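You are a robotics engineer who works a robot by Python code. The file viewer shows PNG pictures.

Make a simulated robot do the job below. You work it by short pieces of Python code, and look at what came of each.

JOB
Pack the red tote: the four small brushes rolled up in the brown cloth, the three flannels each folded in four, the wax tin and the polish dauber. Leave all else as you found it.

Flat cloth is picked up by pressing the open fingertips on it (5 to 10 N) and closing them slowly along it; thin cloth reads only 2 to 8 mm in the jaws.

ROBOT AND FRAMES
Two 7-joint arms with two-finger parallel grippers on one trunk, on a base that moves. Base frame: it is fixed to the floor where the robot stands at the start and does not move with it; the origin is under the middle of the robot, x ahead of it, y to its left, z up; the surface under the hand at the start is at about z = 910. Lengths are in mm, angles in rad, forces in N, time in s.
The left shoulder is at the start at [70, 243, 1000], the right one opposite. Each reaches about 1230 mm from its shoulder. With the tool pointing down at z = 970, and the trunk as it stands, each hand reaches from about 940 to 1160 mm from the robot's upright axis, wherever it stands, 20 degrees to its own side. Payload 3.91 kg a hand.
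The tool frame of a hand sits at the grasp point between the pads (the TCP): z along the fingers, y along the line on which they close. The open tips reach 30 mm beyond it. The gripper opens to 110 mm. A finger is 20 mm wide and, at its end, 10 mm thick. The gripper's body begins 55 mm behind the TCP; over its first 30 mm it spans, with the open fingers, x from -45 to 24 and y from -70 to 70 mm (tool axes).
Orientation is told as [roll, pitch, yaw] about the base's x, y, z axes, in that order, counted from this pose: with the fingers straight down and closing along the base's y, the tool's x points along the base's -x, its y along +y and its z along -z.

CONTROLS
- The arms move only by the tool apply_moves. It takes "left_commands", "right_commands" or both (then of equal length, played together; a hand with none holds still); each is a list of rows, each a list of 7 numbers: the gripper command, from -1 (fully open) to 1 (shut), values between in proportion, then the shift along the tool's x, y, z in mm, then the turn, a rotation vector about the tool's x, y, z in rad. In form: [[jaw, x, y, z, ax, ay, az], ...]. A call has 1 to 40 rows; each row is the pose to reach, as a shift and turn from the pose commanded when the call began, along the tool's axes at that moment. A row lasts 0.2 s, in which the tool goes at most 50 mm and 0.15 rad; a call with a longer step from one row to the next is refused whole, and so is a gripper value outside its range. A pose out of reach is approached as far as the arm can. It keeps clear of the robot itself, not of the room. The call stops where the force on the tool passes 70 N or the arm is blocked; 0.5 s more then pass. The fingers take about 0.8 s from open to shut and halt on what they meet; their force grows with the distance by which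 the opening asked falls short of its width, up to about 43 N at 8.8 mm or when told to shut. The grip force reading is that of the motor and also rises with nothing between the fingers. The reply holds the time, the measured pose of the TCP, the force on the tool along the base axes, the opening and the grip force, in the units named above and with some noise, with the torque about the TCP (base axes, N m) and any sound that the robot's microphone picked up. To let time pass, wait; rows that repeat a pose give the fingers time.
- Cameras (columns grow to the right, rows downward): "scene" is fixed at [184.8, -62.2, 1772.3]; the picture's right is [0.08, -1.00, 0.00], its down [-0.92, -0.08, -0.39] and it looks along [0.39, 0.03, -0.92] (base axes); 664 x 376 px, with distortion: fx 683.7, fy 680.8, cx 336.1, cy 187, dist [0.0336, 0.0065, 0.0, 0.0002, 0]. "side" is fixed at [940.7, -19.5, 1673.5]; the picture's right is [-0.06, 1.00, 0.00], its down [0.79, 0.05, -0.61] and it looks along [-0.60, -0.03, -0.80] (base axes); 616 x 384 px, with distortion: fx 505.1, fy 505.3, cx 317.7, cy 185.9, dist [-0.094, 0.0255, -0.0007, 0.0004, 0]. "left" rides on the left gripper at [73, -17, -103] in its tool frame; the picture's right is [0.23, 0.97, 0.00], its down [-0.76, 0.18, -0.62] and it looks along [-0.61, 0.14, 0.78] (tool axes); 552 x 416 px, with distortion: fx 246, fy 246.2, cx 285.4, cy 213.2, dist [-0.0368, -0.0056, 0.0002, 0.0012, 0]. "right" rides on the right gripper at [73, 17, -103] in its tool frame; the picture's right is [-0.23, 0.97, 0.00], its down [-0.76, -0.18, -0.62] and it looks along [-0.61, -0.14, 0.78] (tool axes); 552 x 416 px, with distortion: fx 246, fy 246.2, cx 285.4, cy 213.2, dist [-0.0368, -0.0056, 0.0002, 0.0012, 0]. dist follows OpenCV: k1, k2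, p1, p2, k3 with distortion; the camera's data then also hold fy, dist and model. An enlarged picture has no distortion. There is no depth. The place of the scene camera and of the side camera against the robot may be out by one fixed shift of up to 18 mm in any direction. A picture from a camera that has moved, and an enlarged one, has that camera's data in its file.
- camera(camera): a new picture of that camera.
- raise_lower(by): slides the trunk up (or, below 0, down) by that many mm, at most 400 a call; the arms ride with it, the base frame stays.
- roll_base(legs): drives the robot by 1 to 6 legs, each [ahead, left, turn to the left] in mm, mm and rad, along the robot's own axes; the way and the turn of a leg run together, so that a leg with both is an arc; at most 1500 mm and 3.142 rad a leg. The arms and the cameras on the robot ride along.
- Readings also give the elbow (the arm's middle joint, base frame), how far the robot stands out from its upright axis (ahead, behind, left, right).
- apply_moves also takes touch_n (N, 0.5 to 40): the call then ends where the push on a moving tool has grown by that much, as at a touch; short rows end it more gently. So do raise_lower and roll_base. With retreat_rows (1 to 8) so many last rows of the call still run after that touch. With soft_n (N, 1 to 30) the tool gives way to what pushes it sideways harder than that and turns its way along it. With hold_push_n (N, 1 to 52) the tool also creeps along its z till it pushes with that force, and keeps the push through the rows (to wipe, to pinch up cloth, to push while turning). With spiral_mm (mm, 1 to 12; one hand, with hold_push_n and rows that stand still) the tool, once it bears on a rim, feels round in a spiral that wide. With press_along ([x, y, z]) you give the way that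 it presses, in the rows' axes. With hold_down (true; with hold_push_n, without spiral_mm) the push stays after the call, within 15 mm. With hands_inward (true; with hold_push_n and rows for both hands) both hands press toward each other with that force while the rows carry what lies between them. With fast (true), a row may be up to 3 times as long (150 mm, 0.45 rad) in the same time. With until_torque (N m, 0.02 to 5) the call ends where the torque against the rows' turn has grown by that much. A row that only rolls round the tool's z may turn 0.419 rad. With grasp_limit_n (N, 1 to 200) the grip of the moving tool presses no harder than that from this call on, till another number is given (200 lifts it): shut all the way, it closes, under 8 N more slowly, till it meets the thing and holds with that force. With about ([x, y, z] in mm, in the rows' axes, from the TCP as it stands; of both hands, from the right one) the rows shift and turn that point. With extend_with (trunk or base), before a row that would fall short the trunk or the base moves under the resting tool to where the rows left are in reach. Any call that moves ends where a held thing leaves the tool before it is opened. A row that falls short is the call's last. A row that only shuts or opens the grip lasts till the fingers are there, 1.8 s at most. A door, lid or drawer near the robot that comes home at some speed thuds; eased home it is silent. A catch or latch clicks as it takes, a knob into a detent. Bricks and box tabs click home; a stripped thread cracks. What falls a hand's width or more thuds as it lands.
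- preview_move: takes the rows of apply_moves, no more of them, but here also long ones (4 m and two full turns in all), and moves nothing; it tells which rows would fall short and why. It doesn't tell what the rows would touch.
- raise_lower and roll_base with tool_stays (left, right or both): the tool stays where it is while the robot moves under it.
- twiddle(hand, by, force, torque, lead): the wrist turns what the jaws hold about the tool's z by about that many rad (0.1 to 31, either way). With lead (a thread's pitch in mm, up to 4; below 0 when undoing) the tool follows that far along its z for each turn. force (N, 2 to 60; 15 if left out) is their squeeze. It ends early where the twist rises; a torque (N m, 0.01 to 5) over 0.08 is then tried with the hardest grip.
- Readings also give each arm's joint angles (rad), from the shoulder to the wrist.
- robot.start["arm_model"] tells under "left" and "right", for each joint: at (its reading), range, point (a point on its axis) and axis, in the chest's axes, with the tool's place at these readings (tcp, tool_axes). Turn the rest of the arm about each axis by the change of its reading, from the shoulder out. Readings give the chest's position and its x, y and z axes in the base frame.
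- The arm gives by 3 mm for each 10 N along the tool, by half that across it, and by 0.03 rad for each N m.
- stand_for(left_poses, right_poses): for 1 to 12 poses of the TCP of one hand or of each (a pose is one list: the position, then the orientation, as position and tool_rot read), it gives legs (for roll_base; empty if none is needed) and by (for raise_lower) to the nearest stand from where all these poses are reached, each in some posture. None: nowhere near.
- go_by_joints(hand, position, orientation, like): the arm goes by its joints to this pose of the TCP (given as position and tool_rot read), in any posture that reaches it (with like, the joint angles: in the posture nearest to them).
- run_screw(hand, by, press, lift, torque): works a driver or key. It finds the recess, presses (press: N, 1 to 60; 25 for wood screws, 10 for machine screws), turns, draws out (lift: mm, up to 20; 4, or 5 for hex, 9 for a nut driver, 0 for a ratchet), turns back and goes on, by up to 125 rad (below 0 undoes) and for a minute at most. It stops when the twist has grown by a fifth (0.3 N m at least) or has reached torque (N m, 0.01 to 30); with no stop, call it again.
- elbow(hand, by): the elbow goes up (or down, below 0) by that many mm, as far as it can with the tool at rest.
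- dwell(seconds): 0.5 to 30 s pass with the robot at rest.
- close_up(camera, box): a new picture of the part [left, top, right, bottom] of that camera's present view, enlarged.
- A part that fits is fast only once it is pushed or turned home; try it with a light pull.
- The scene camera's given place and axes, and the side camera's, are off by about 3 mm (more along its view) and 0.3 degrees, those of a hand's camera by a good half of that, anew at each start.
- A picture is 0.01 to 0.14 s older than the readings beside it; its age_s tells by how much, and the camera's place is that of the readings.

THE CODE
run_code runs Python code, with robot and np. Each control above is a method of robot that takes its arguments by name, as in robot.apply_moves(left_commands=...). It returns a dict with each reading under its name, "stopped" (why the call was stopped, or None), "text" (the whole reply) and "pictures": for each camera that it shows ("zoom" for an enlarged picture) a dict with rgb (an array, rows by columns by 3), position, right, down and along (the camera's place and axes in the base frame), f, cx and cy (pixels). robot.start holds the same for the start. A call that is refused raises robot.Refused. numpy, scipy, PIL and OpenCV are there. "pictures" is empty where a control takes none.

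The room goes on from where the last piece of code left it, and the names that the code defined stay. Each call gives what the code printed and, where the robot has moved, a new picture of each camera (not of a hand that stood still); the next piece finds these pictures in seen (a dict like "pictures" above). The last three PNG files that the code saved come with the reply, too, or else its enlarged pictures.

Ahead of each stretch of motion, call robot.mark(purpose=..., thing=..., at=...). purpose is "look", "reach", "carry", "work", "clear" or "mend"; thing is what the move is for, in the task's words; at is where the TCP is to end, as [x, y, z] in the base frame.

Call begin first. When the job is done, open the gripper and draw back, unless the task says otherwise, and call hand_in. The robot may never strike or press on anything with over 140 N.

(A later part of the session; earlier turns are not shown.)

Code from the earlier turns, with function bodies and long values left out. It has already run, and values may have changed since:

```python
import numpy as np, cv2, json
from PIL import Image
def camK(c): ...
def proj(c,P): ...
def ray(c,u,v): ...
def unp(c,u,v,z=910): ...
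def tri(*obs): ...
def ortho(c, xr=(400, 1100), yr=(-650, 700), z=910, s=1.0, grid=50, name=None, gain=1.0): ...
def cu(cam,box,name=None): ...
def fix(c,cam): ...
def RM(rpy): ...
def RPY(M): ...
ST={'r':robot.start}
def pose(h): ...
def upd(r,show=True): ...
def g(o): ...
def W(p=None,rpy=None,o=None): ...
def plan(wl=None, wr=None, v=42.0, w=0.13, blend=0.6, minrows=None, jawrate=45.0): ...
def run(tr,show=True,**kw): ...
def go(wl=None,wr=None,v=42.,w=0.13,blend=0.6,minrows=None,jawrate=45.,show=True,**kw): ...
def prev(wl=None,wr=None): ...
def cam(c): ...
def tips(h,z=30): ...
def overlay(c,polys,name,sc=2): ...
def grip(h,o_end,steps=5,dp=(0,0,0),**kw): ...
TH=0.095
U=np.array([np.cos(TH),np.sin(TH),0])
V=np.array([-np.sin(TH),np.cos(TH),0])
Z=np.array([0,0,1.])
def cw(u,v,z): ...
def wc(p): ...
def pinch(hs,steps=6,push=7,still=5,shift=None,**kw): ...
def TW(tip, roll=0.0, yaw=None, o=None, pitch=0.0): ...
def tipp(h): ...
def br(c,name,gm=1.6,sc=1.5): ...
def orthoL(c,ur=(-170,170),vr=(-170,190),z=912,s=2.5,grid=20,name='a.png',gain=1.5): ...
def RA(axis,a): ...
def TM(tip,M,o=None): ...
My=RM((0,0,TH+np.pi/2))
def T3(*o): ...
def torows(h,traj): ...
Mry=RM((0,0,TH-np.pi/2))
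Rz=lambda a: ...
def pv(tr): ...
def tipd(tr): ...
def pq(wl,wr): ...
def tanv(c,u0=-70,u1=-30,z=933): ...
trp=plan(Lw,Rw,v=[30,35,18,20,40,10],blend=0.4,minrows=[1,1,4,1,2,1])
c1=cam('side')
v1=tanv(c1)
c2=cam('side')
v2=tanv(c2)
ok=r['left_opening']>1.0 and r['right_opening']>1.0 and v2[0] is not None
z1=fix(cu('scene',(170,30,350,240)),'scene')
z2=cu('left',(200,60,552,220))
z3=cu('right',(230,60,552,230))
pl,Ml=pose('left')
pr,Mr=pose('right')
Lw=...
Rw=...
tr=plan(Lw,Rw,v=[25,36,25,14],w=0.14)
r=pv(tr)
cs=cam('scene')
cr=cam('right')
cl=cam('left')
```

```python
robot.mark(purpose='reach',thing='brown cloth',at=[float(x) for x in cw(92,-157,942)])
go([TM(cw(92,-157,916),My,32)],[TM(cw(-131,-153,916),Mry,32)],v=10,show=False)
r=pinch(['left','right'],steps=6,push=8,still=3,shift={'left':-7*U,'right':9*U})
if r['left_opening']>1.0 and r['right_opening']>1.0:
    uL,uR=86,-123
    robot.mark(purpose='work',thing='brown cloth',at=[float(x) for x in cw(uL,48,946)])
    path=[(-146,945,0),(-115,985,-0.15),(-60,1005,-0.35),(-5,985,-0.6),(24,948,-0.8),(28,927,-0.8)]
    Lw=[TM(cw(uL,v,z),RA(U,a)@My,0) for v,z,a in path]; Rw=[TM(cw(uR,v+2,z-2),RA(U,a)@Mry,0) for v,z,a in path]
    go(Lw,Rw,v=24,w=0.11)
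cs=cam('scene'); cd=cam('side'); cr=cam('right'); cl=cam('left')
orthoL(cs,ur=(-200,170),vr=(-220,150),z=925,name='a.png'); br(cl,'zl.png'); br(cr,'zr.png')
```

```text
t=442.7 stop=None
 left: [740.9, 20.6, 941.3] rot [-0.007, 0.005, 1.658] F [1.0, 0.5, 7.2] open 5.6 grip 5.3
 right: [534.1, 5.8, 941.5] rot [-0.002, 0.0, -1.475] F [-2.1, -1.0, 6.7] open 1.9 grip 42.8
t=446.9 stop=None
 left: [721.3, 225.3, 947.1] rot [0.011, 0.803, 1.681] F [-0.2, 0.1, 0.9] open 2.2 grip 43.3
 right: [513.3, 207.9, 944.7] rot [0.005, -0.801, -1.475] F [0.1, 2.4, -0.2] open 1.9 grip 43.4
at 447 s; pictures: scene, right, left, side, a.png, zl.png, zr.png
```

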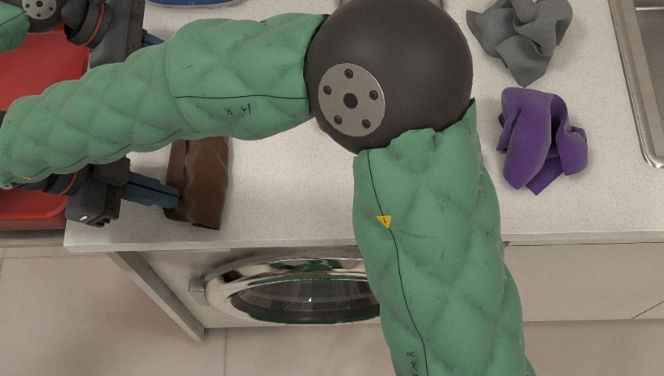

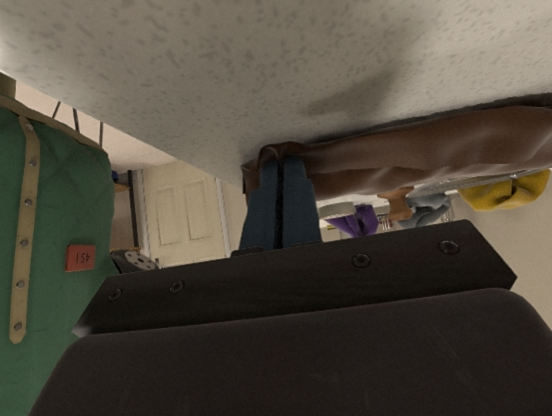

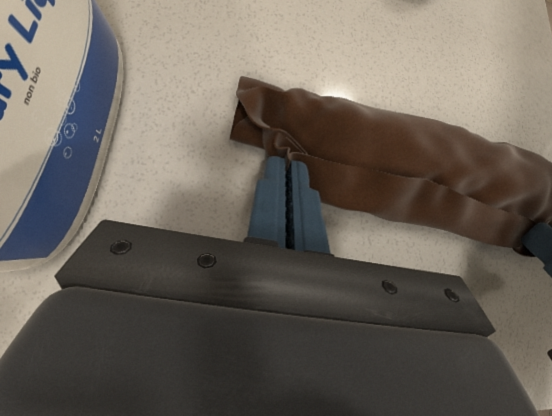

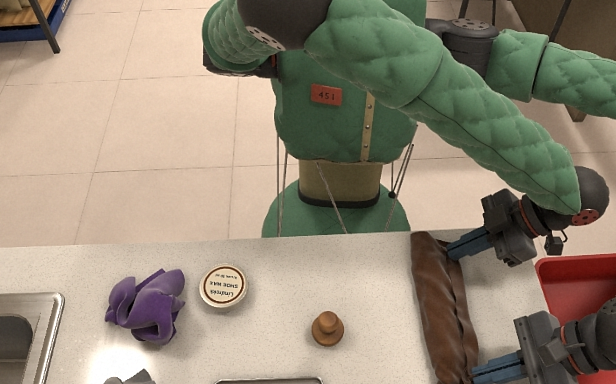

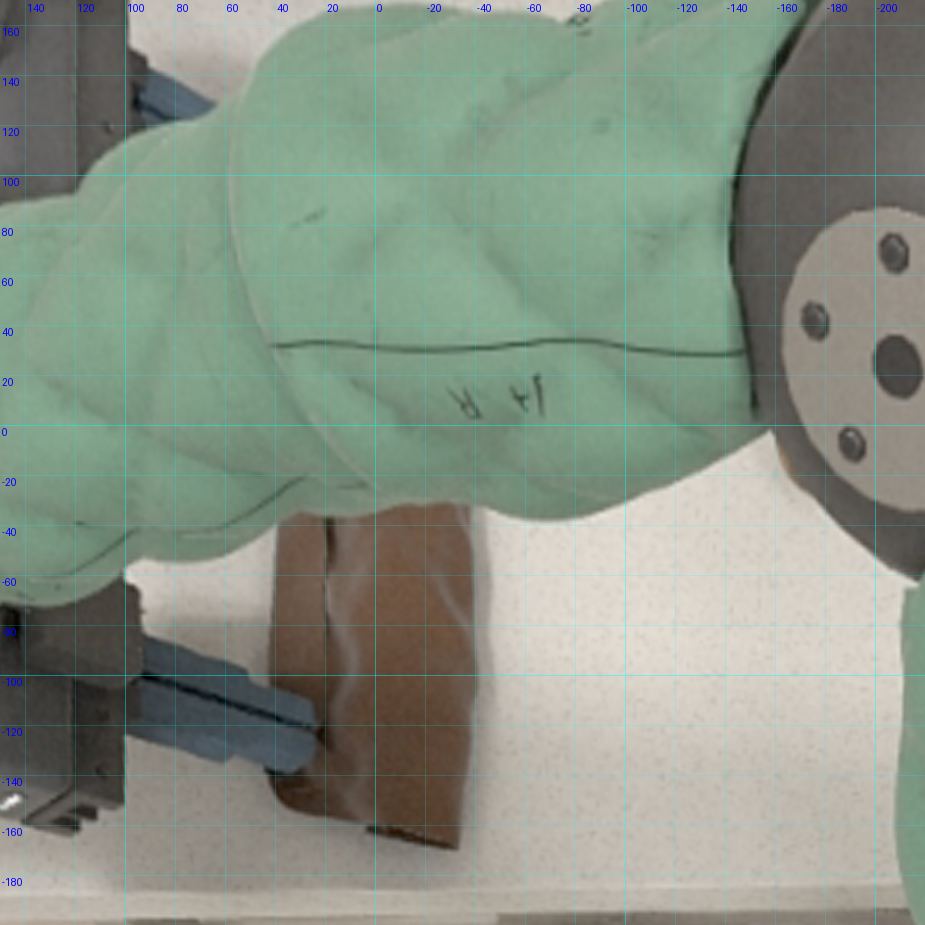

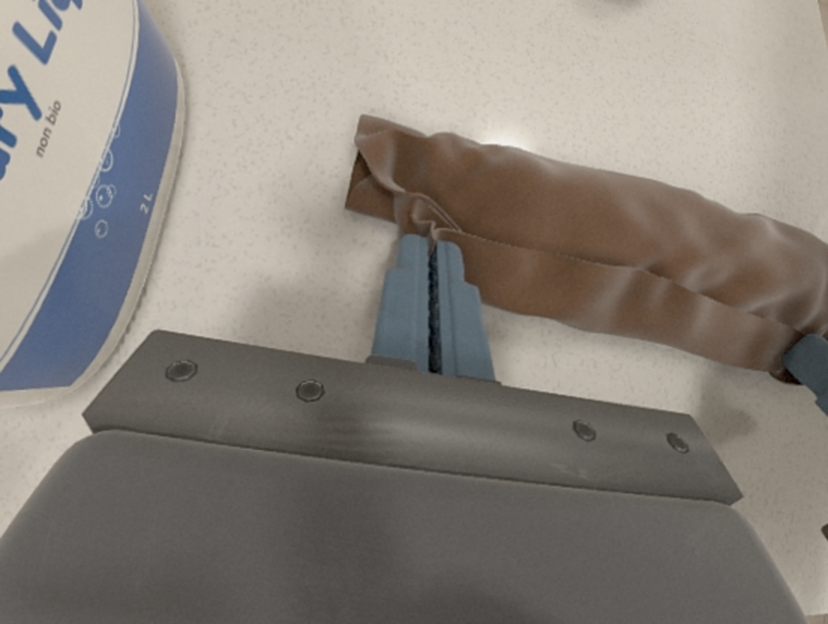

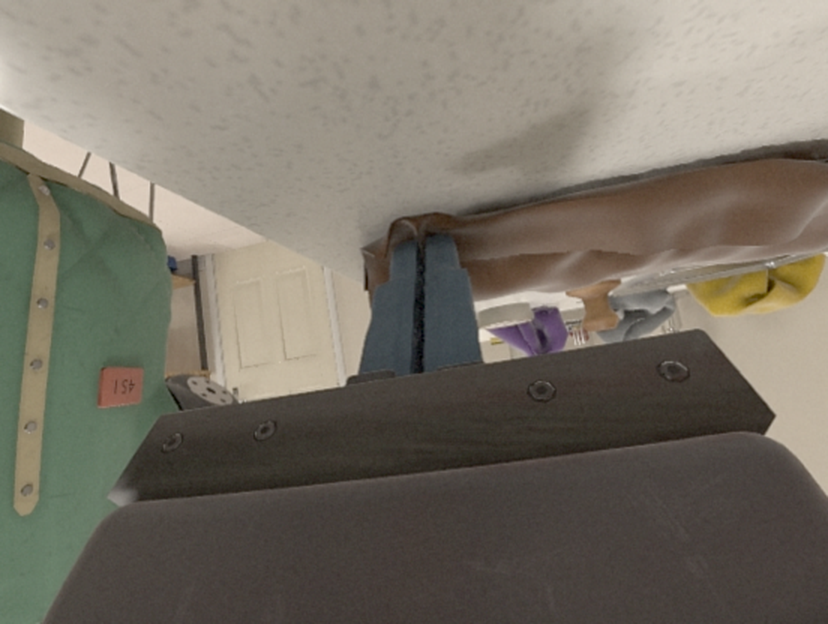

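```python
robot.mark(purpose='clear',thing='brown cloth',at=[float(x) for x in cw(90,70,975)])
pl,Ml=pose('left');pr,Mr=pose('right')
run({'left':[(pl-4*Z,Ml,20)]*3,'right':[(pr-3*Z,Mr,20)]*3},show=False)
robot.mark(purpose='reach',thing='brown cloth roll',at=[float(x) for x in cw(98,5,1000)])
Lw=[TM(cw(87,62,950),RA(U,-0.75)@My,28),TM(cw(92,50,985),RA(U,-0.3)@RM((0,0,TH+0.9)),70),TW(cw(98,8,975),o=100)]
Rw=[TM(cw(-124,64,950),RA(U,-0.75)@Mry,28),TM(cw(-138,50,985),RA(U,-0.3)@RM((0,0,TH-0.9)),70),TW(cw(-145,8,975),o=100)]
tr=plan(Lw,Rw,v=[22,36,30],w=0.14); r=pv(tr)
if 'every row' in r['text']: run(tr)
cs=cam('scene'); cd=cam('side'); cr=cam('right'); cl=cam('left')
orthoL(cl,ur=(-100,160),vr=(-90,110),z=925,s=3,grid=10,name='a.png',gain=1.8); orthoL(cr,ur=(-200,-40),vr=(-90,110),z=920,s=3,grid=10,name='b.png',gain=1.8); orthoL(cd,ur=(-200,110),vr=(-90,110),z=920,s=3,grid=10,name='c.png')
```

```text
every row is in reach
t=452.6 stop=None
 left: [737.9, 185.4, 1005.9] rot [0.007, -0.002, 0.093] F [-0.2, -0.2, 0.3] open 100.1 grip 0.1
 right: [495.2, 163.2, 1005.5] rot [0.002, 0.0, 0.096] F [-0.4, -0.3, -0.6] open 100.0 grip 0.0
at 453 s; pictures: scene, right, left, side, a.png, b.png, c.png
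```

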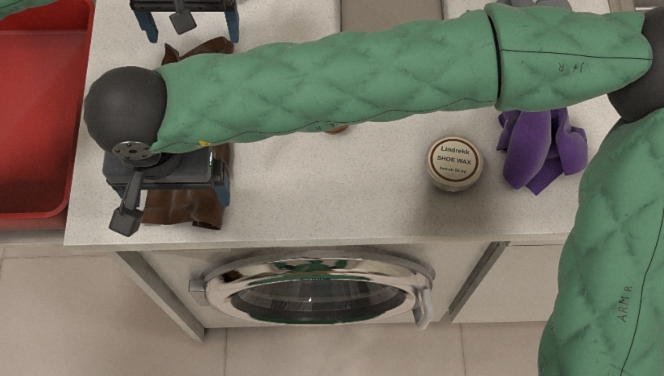

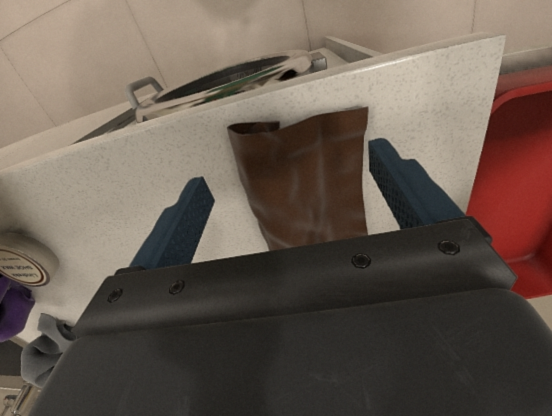

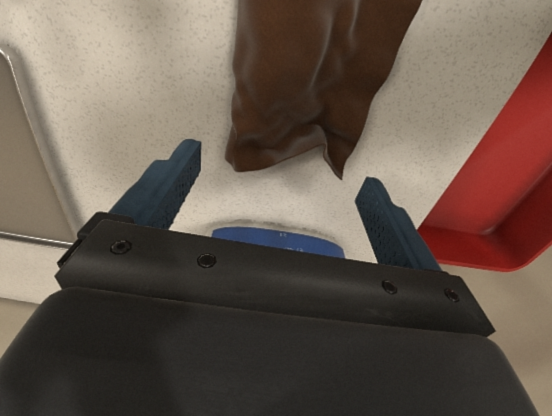

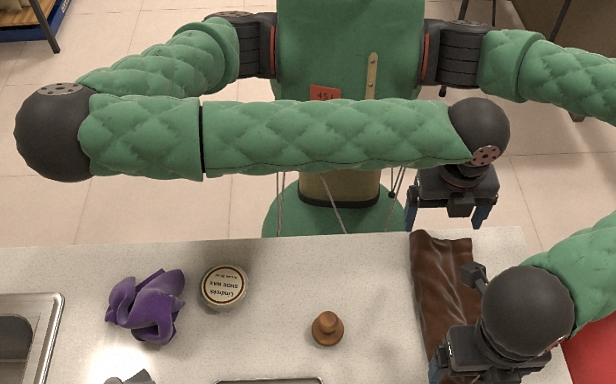

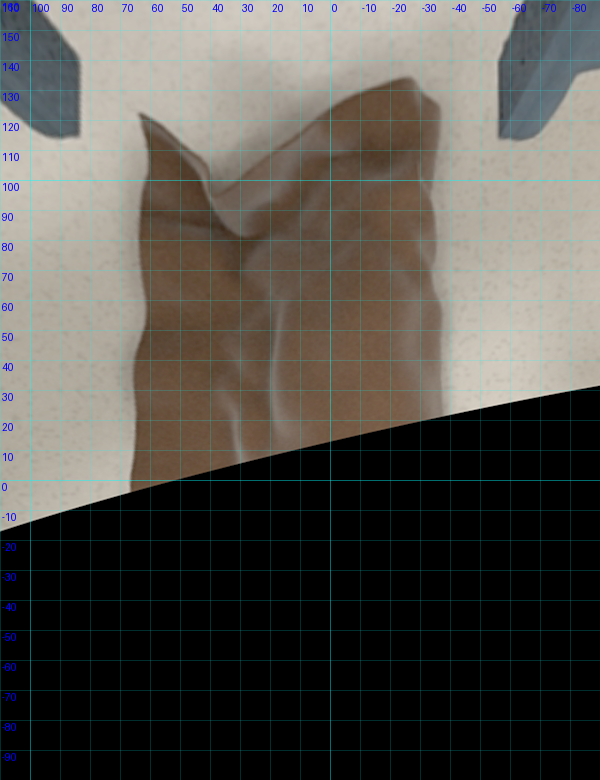

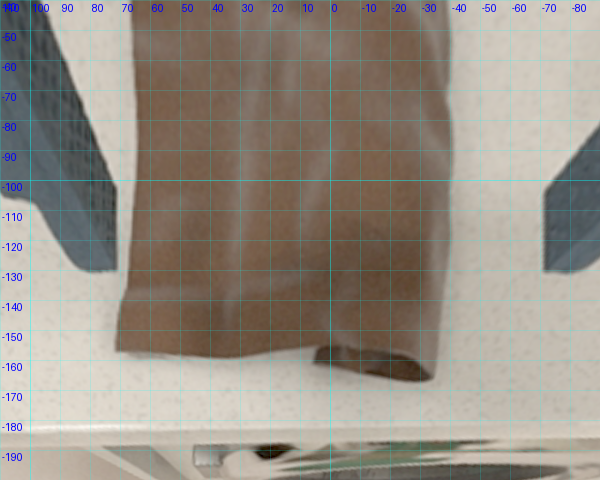

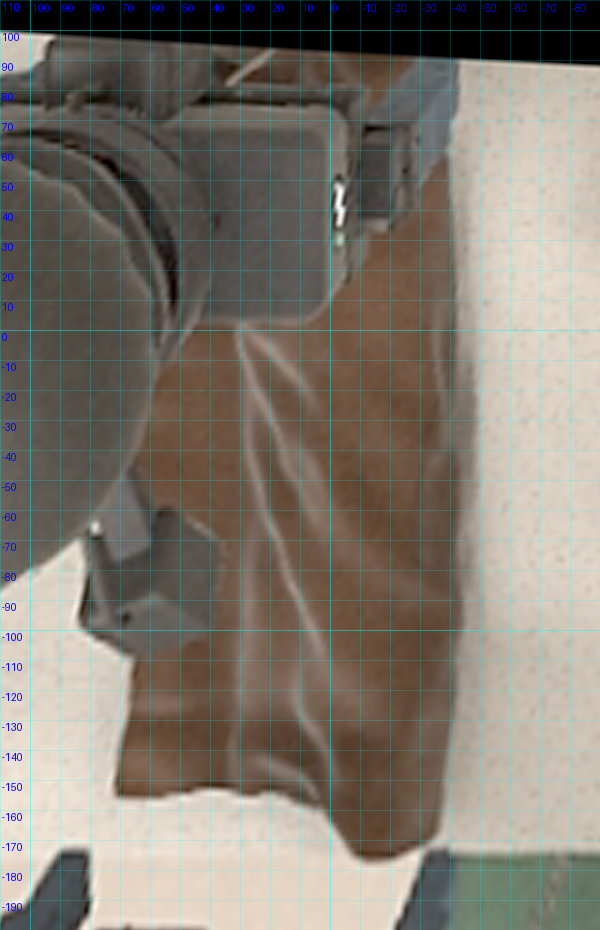

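```python
robot.mark(purpose='reach',thing='brown cloth roll',at=[float(x) for x in cw(99,-13,944)])
go([TW(cw(99,-13,950),o=74),TW(cw(99,-13,922),o=74)],[TW(cw(-144,-14,950),o=72),TW(cw(-144,-14,922),o=72)],v=[25,16],show=False)
go([TW(cw(99,-13,913.5),o=74)],[TW(cw(-144,-14,913.5),o=72)],v=5,touch_n=4)
pl,Ml=pose('left');pr,Mr=pose('right')
n=8
run({'left':[(pl-2*U*(i+1)/n,Ml,74*(1-(i+1)/n)) for i in range(n)]+[(pl-2*U,Ml,0)]*2,'right':[(pr+2*U*(i+1)/n,Mr,72*(1-(i+1)/n)) for i in range(n)]+[(pr+2*U,Mr,0)]*2})
cs=cam('scene'); cd=cam('side'); cr=cam('right'); cl=cam('left')
br(cl,'zl.png',gm=2); br(cr,'zr.png',gm=2); z2=fix(cu('side',(380,210,520,384)),'side'); br(z2,'z2.png',sc=1.5)
```

```text
t=456.1 stop=None
 left: [741.4, 165.1, 944.1] rot [-0.004, 0.002, 0.092] F [-0.2, 0.1, 0.5] open 74.2 grip 0.0
 right: [499.6, 141.2, 943.0] rot [0.0, 0.002, 0.094] F [-0.5, -0.5, -0.4] open 71.8 grip 0.1
t=464.4 stop=None
 left: [738.8, 165.1, 943.5] rot [-0.002, 0.0, 0.092] F [-0.5, 0.4, 1.9] open 5.2 grip 32.1
 right: [501.6, 141.9, 943.2] rot [-0.007, 0.003, 0.096] F [-0.2, -0.2, 0.2] open 9.0 grip 3.9
at 464 s; pictures: scene, right, left, side, zl.png, zr.png, z2.png
```

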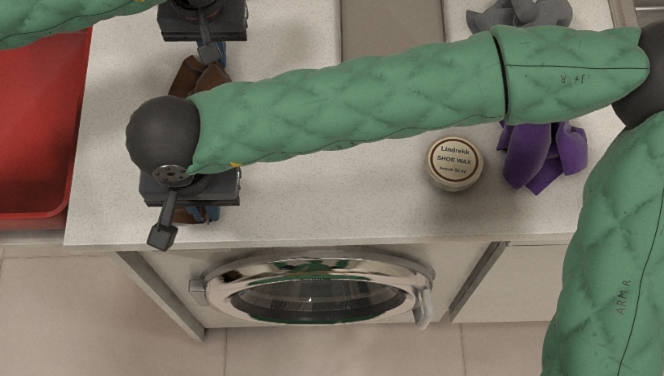

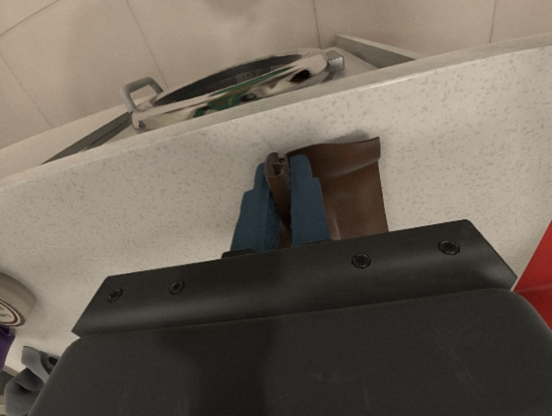

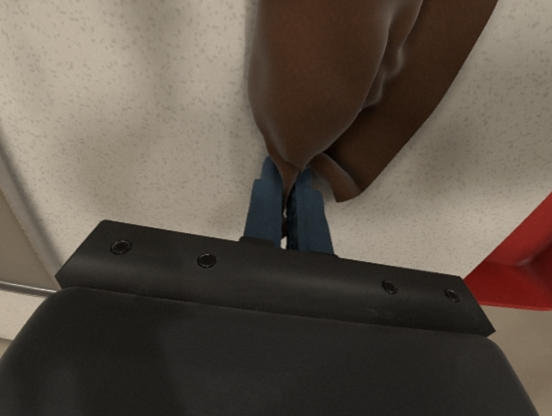

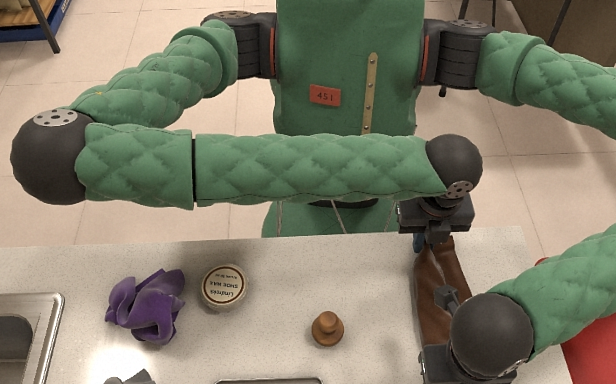

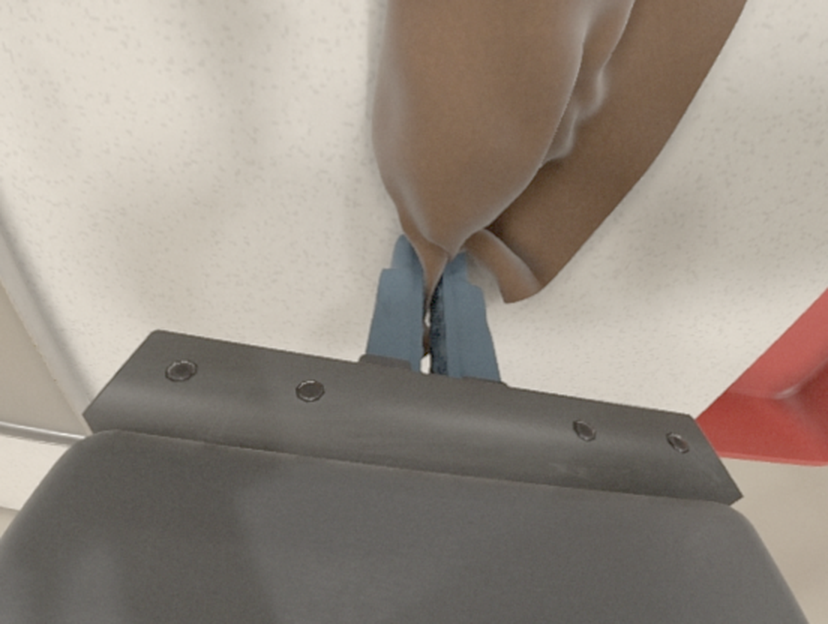

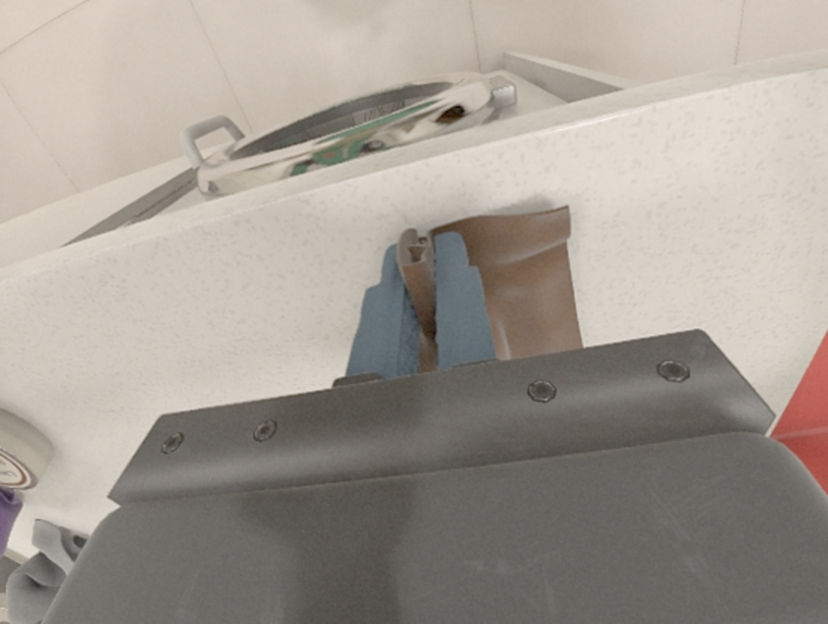

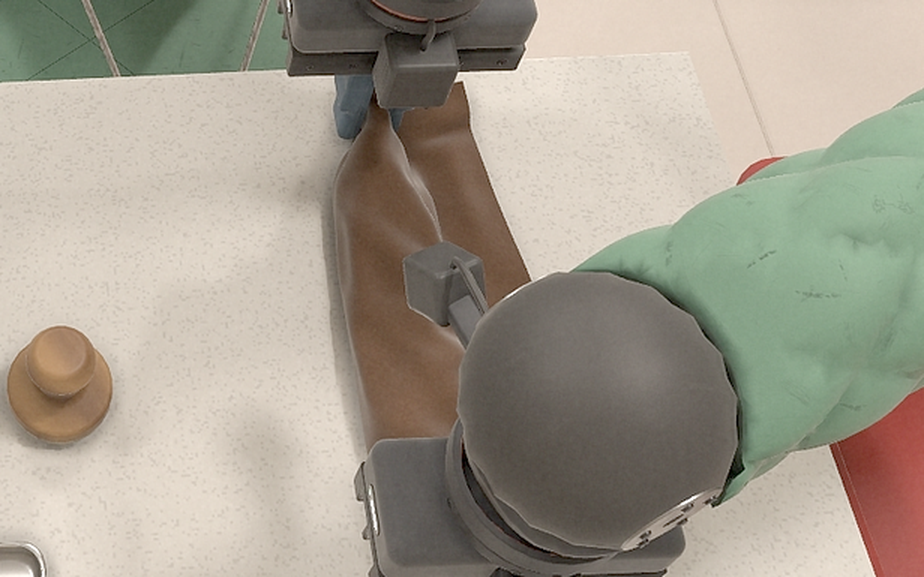

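```python
upd(robot.dwell(seconds=0.5))
z3=cu('right',(230,110,400,250)); br(z3,'z3.png',gm=2.2,sc=2)
uL,uR=97,-142
path=[(0,-13,975),(0,190,985),(84,300,960),(84,315,840),(84,360,802)]
Lw=[TW(cw(uL+du,v,z),o=0) for du,v,z in path]; Rw=[TW(cw(uR+du,v,z),o=0) for du,v,z in path]
tr=plan(Lw,Rw,v=28); r=pv(tr)
```

```text
t=464.9 stop=None
 left: [738.8, 165.1, 943.5] rot [-0.002, 0.0, 0.092] F [-0.3, 0.5, 2.2] open 5.2 grip 31.8
 right: [501.6, 141.9, 943.2] rot [-0.007, 0.003, 0.096] F [-0.6, -0.1, 0.4] open 9.0 grip 4.2
right hand would fall short: row 22, 23, 24 (row 22: the arm would meet the robot's body; short by 16.0 mm and 0.0 rad; no clear posture reaches the last pose from here; it does with the base 71.0 mm ahead and 71.0 to the left; it does with the tool turned by [0.209, -0.175, 0.0] rad about the base axes; with extend_with the robot looks for a place from which the rows are in reach)
at 465 s; pictures: scene, side, z3.png
```

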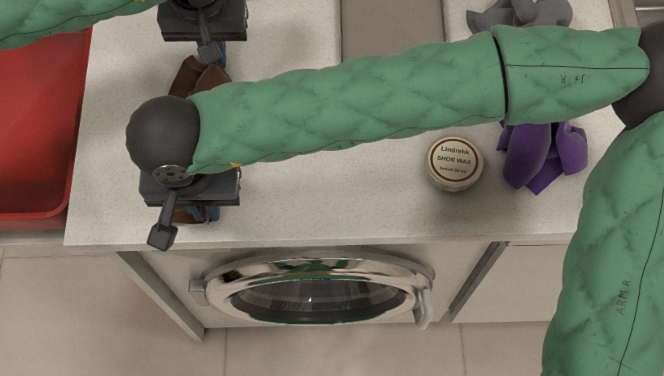

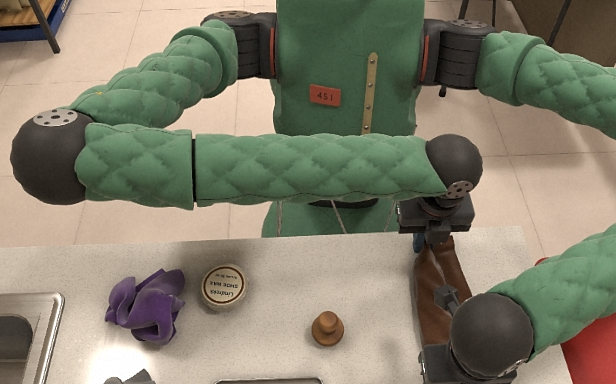

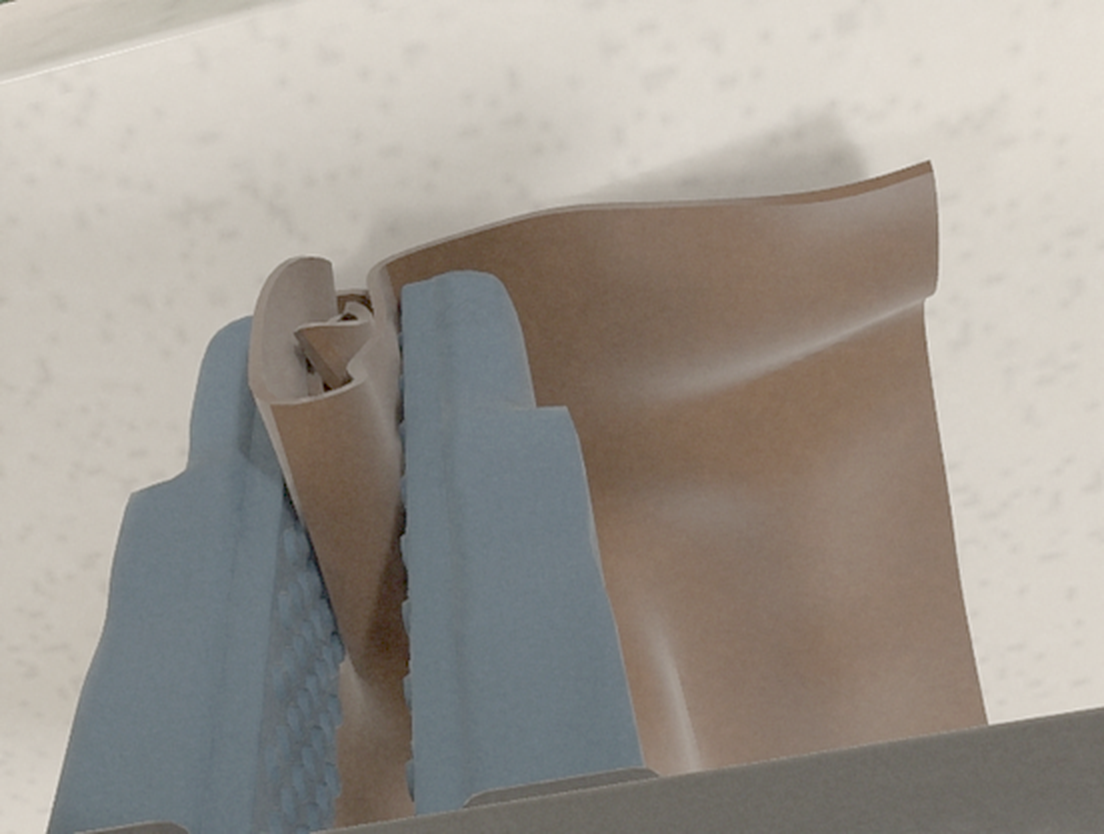

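```python
for ro,pi in ((0.15,0),(0.15,-0.15),(0.25,-0.15),(0.25,-0.25),(0.35,-0.15),(0,-0.3)):
    path=[(0,-13,975,0),(0,190,985,0.3),(84,300,960,0.7),(84,315,840,1),(84,368,802,1)]
    Lw=[TW(cw(uL+du,v,z),o=0) for du,v,z,f in path]; Rw=[TM(cw(uR+du,v,z),RA(U,ro*f)@RA(V,pi*f)@RM((0,0,TH)),0) for du,v,z,f in path]
    tr=plan(Lw,Rw,v=28); print(ro,pi,end=' '); r=pv(tr)
print(ST['r']['right_elbow'],ST['r']['right_joint angles'],ST['r']['chest position'],ST['r']['stands out'],ST['r']['trunk travel left (down, up)'])
```

```text
0.15 0 every row is in reach
0.15 -0.15 every row is in reach
0.25 -0.15 every row is in reach
0.25 -0.25 every row is in reach
0.35 -0.15 every row is in reach
0 -0.3 right hand would fall short: row 22, 23, 24 (row 22: the arm would meet the robot's body; short by 9.0 mm and 0.0 rad; no clear posture reaches the last pose from here; it does with the base 71.0 mm ahead and 71.0 to the left; it does with the tool turned by [0.157, 0.192, 0.052] rad about the base axes; with extend_with the robot looks for a place from which the rows are in reach)
[560.0, -351.0, 1205.0] [1.97, 0.269, -1.646, 2.093, -1.222, 1.419, -1.456] [9.5, 2.2, 999.6] [800.0, 270.0, 680.0, 420.0] [-446.0, 494.0]
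at 465 s; pictures: scene, side
```

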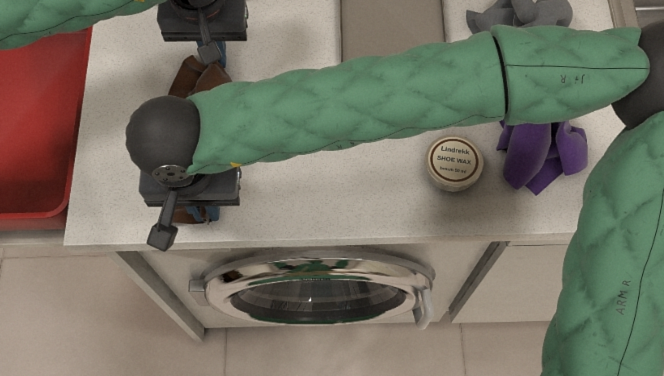

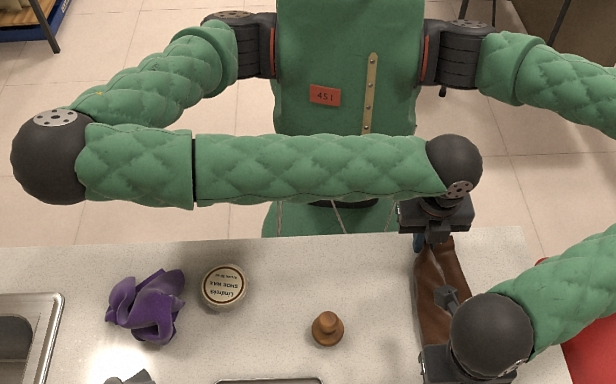

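```python
robot.mark(purpose='carry',thing='brown cloth roll',at=[float(x) for x in cw(97,20,1005)])
pl,Ml=pose('left');pr,Mr=pose('right')
r=run({'left':[(pl,Ml,0)]*2,'right':[(pr,Mr,0)]*2})
go([TW(cw(uL,-13,945),o=0),TW(cw(uL,20,978),o=0)],[TW(cw(uR,-14,945),o=0),TW(cw(uR,20,978),o=0)],v=14)
cs=cam('scene'); cd=cam('side'); cr=cam('right'); cl=cam('left')
br(cl,'zl.png',gm=2); br(cr,'zr.png',gm=2); z2=fix(cu('side',(400,190,560,384)),'side'); br(z2,'z2.png',sc=1.5)
```

```text
t=465.4 stop=None
 left: [738.8, 165.1, 943.5] rot [-0.002, 0.0, 0.092] F [-0.3, 0.5, 2.0] open 5.2 grip 31.9
 right: [501.6, 141.9, 943.2] rot [-0.007, 0.003, 0.096] F [-0.3, 0.0, 0.4] open 9.0 grip 4.5
t=467.7 stop=None
 left: [735.4, 197.8, 1008.1] rot [0.005, 0.002, 0.099] F [-1.3, 0.0, -0.4] open 5.2 grip 31.9
 right: [497.3, 175.2, 1008.0] rot [0.0, -0.005, 0.096] F [0.5, -0.6, -1.0] open 5.3 grip 31.8
at 469 s; pictures: scene, right, left, side, zl.png, zr.png, z2.png
```

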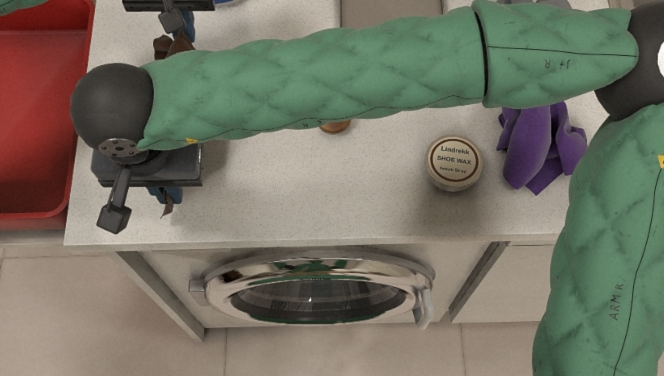

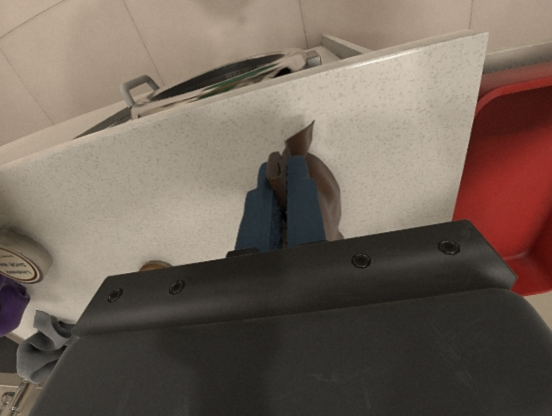

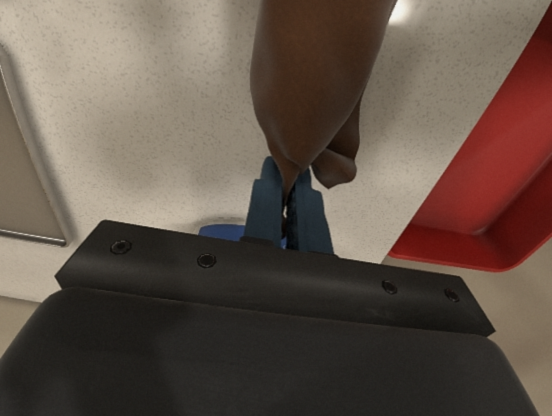

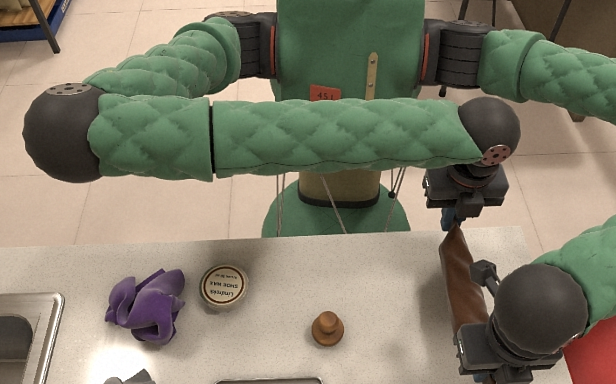

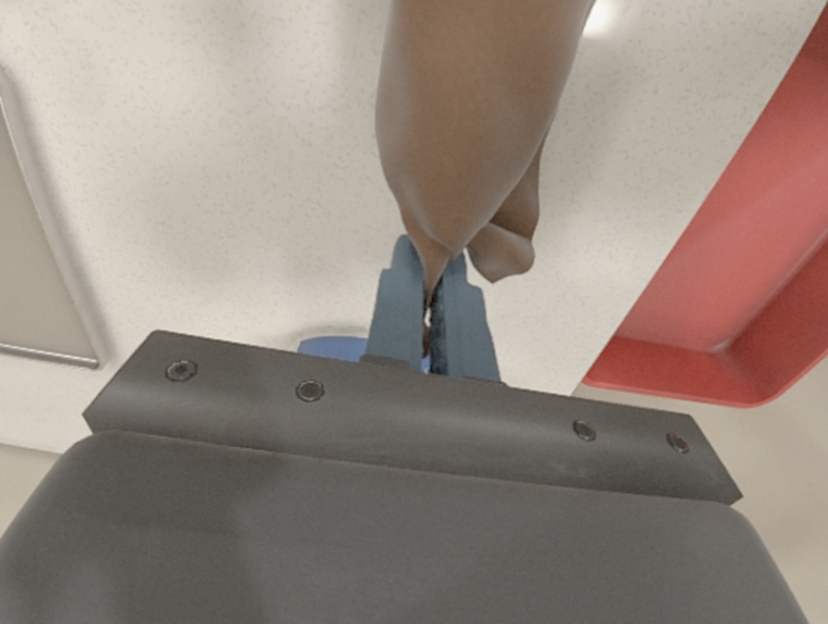

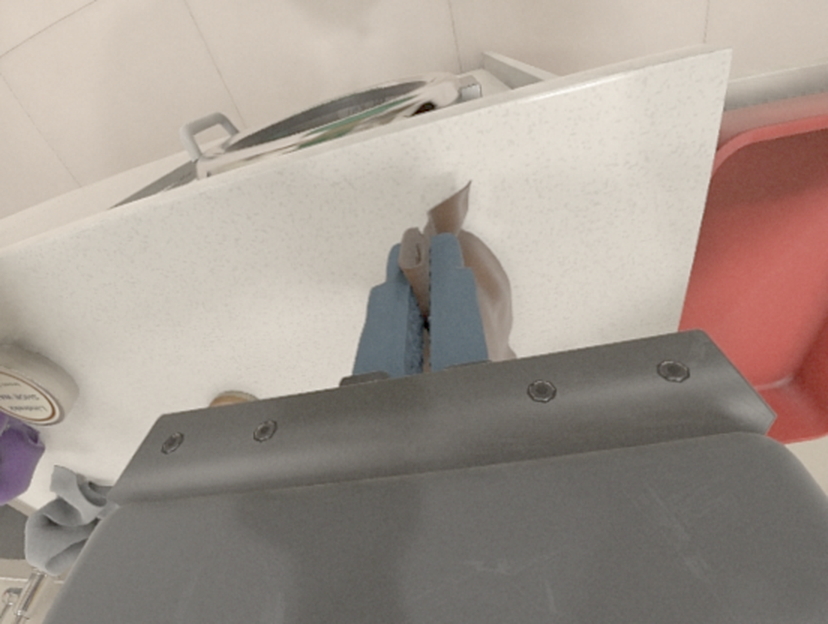

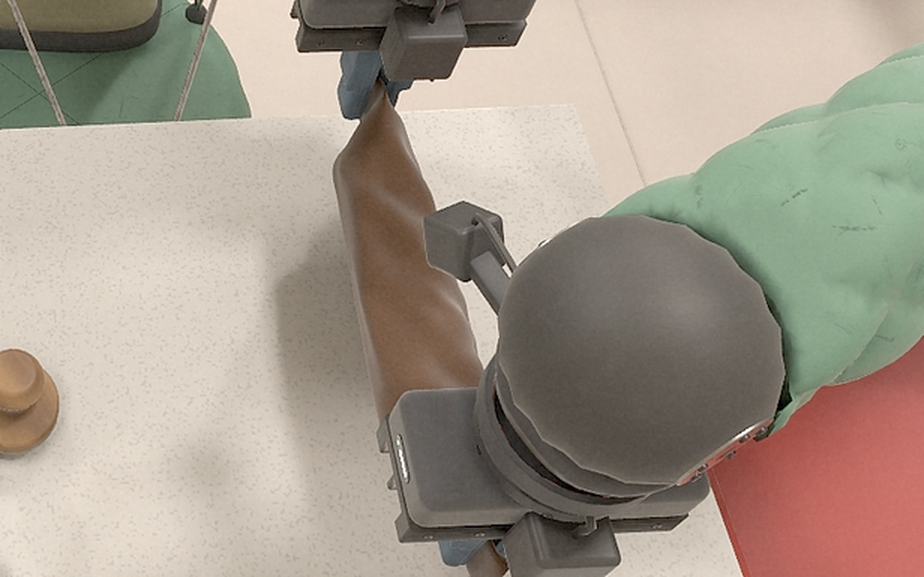

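```python
robot.mark(purpose='carry',thing='brown cloth roll',at=[float(x) for x in cw(181,305,960)])
path=[(5,190,985,0.2),(70,290,975,0.6),(84,305,930,1)]
Lw=[TW(cw(uL+du,v,z),o=0) for du,v,z,f in path]; Rw=[TM(cw(uR+du,v,z),RA(U,0.1*f)@RM((0,0,TH)),0) for du,v,z,f in path]
go(Lw,Rw,v=28)
cs=cam('scene'); cd=cam('side'); cr=cam('right'); cl=cam('left')
br(cl,'zl.png',gm=1.6,sc=2); br(cr,'zr.png',gm=1.6,sc=2)
```

```text
t=472.5 stop=None
 left: [792.3, 490.2, 959.9] rot [-0.002, -0.002, 0.096] F [-0.9, -0.2, 0.0] open 5.2 grip 32.1
 right: [555.7, 463.5, 961.1] rot [0.101, -0.002, 0.091] F [0.5, -0.7, -0.5] open 5.3 grip 32.5
at 473 s; pictures: scene, right, left, side, zl.png, zr.png
```

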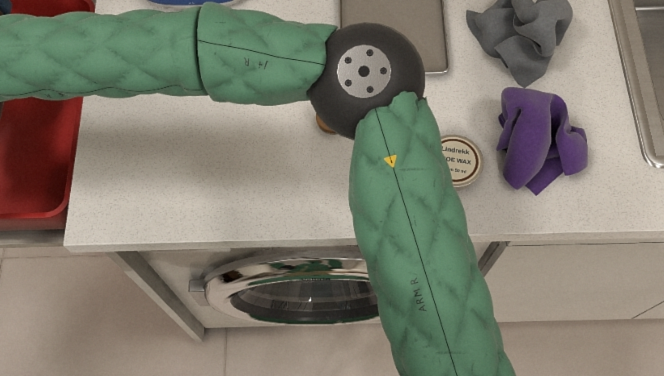

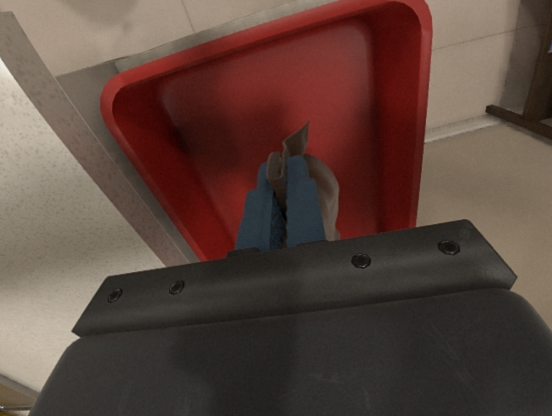

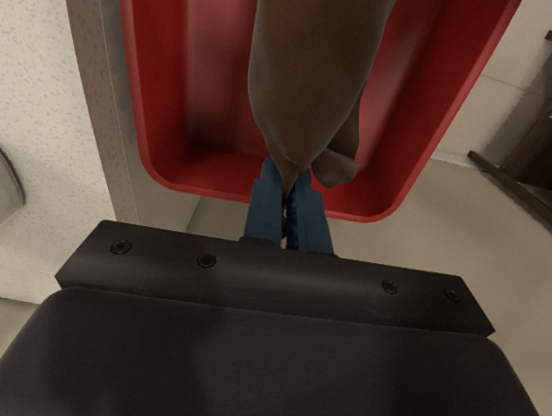

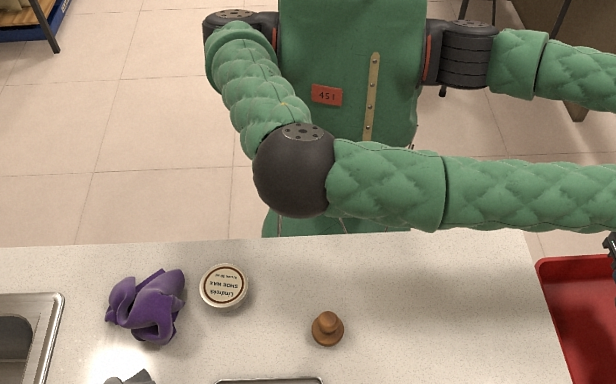

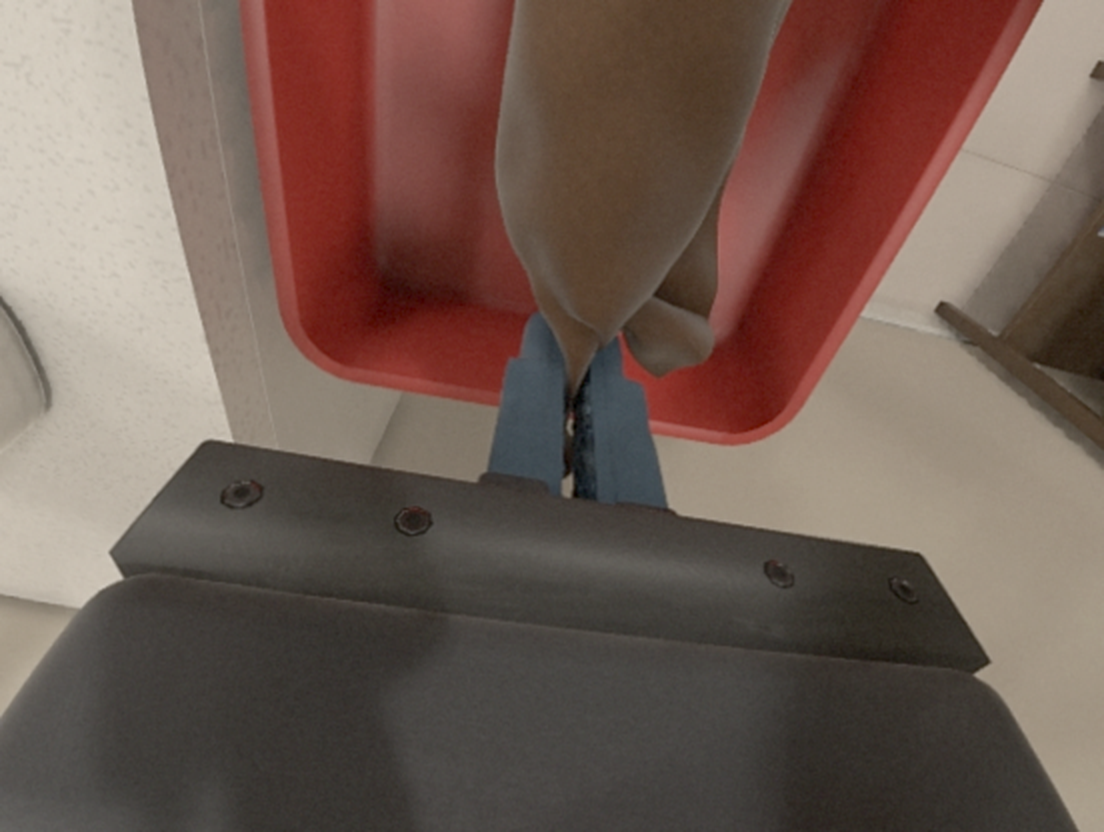

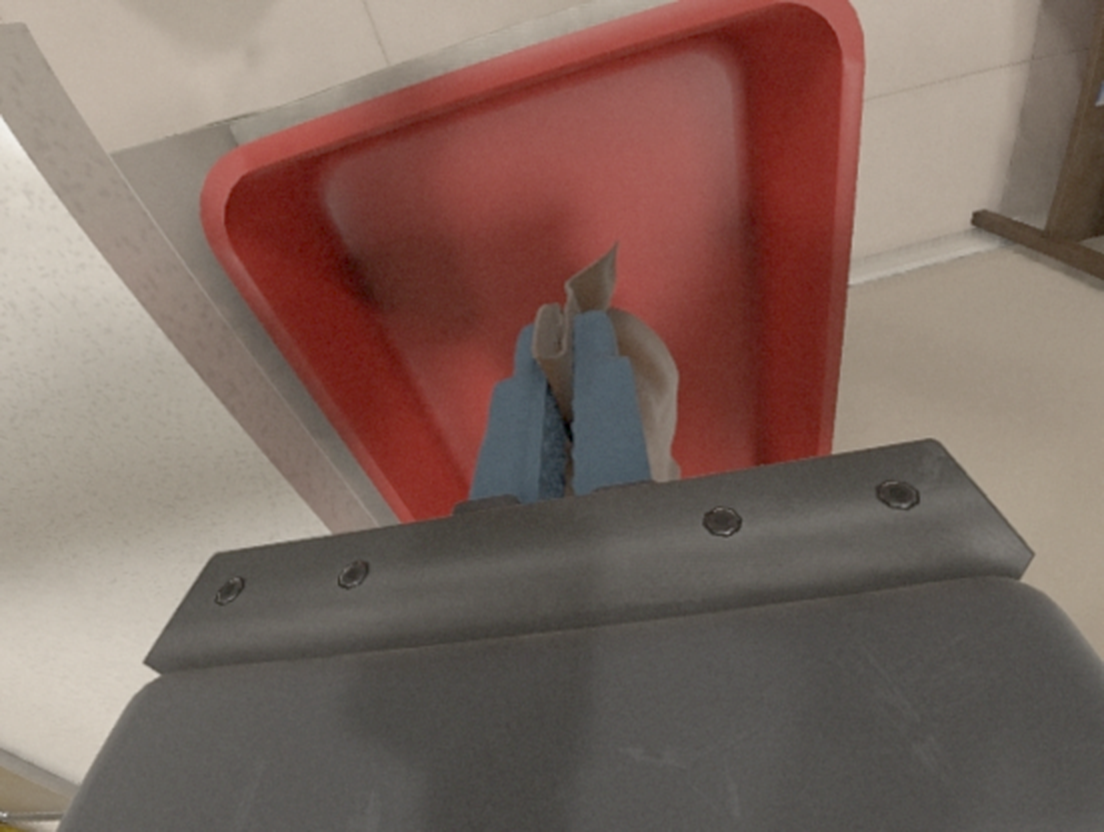

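```python
for zz,nm in ((795,'a.png'),(878,'b.png')):
    ims=[orthoL(c,ur=(-170,290),vr=(160,440),z=zz,s=1.6,grid=20,name=None,gain=2) for c in (cr,cl,cd,cs)]
    Image.fromarray(np.hstack([np.array(i) for i in ims])).save(nm)
```

```text
at 473 s; pictures: a.png, b.png
```

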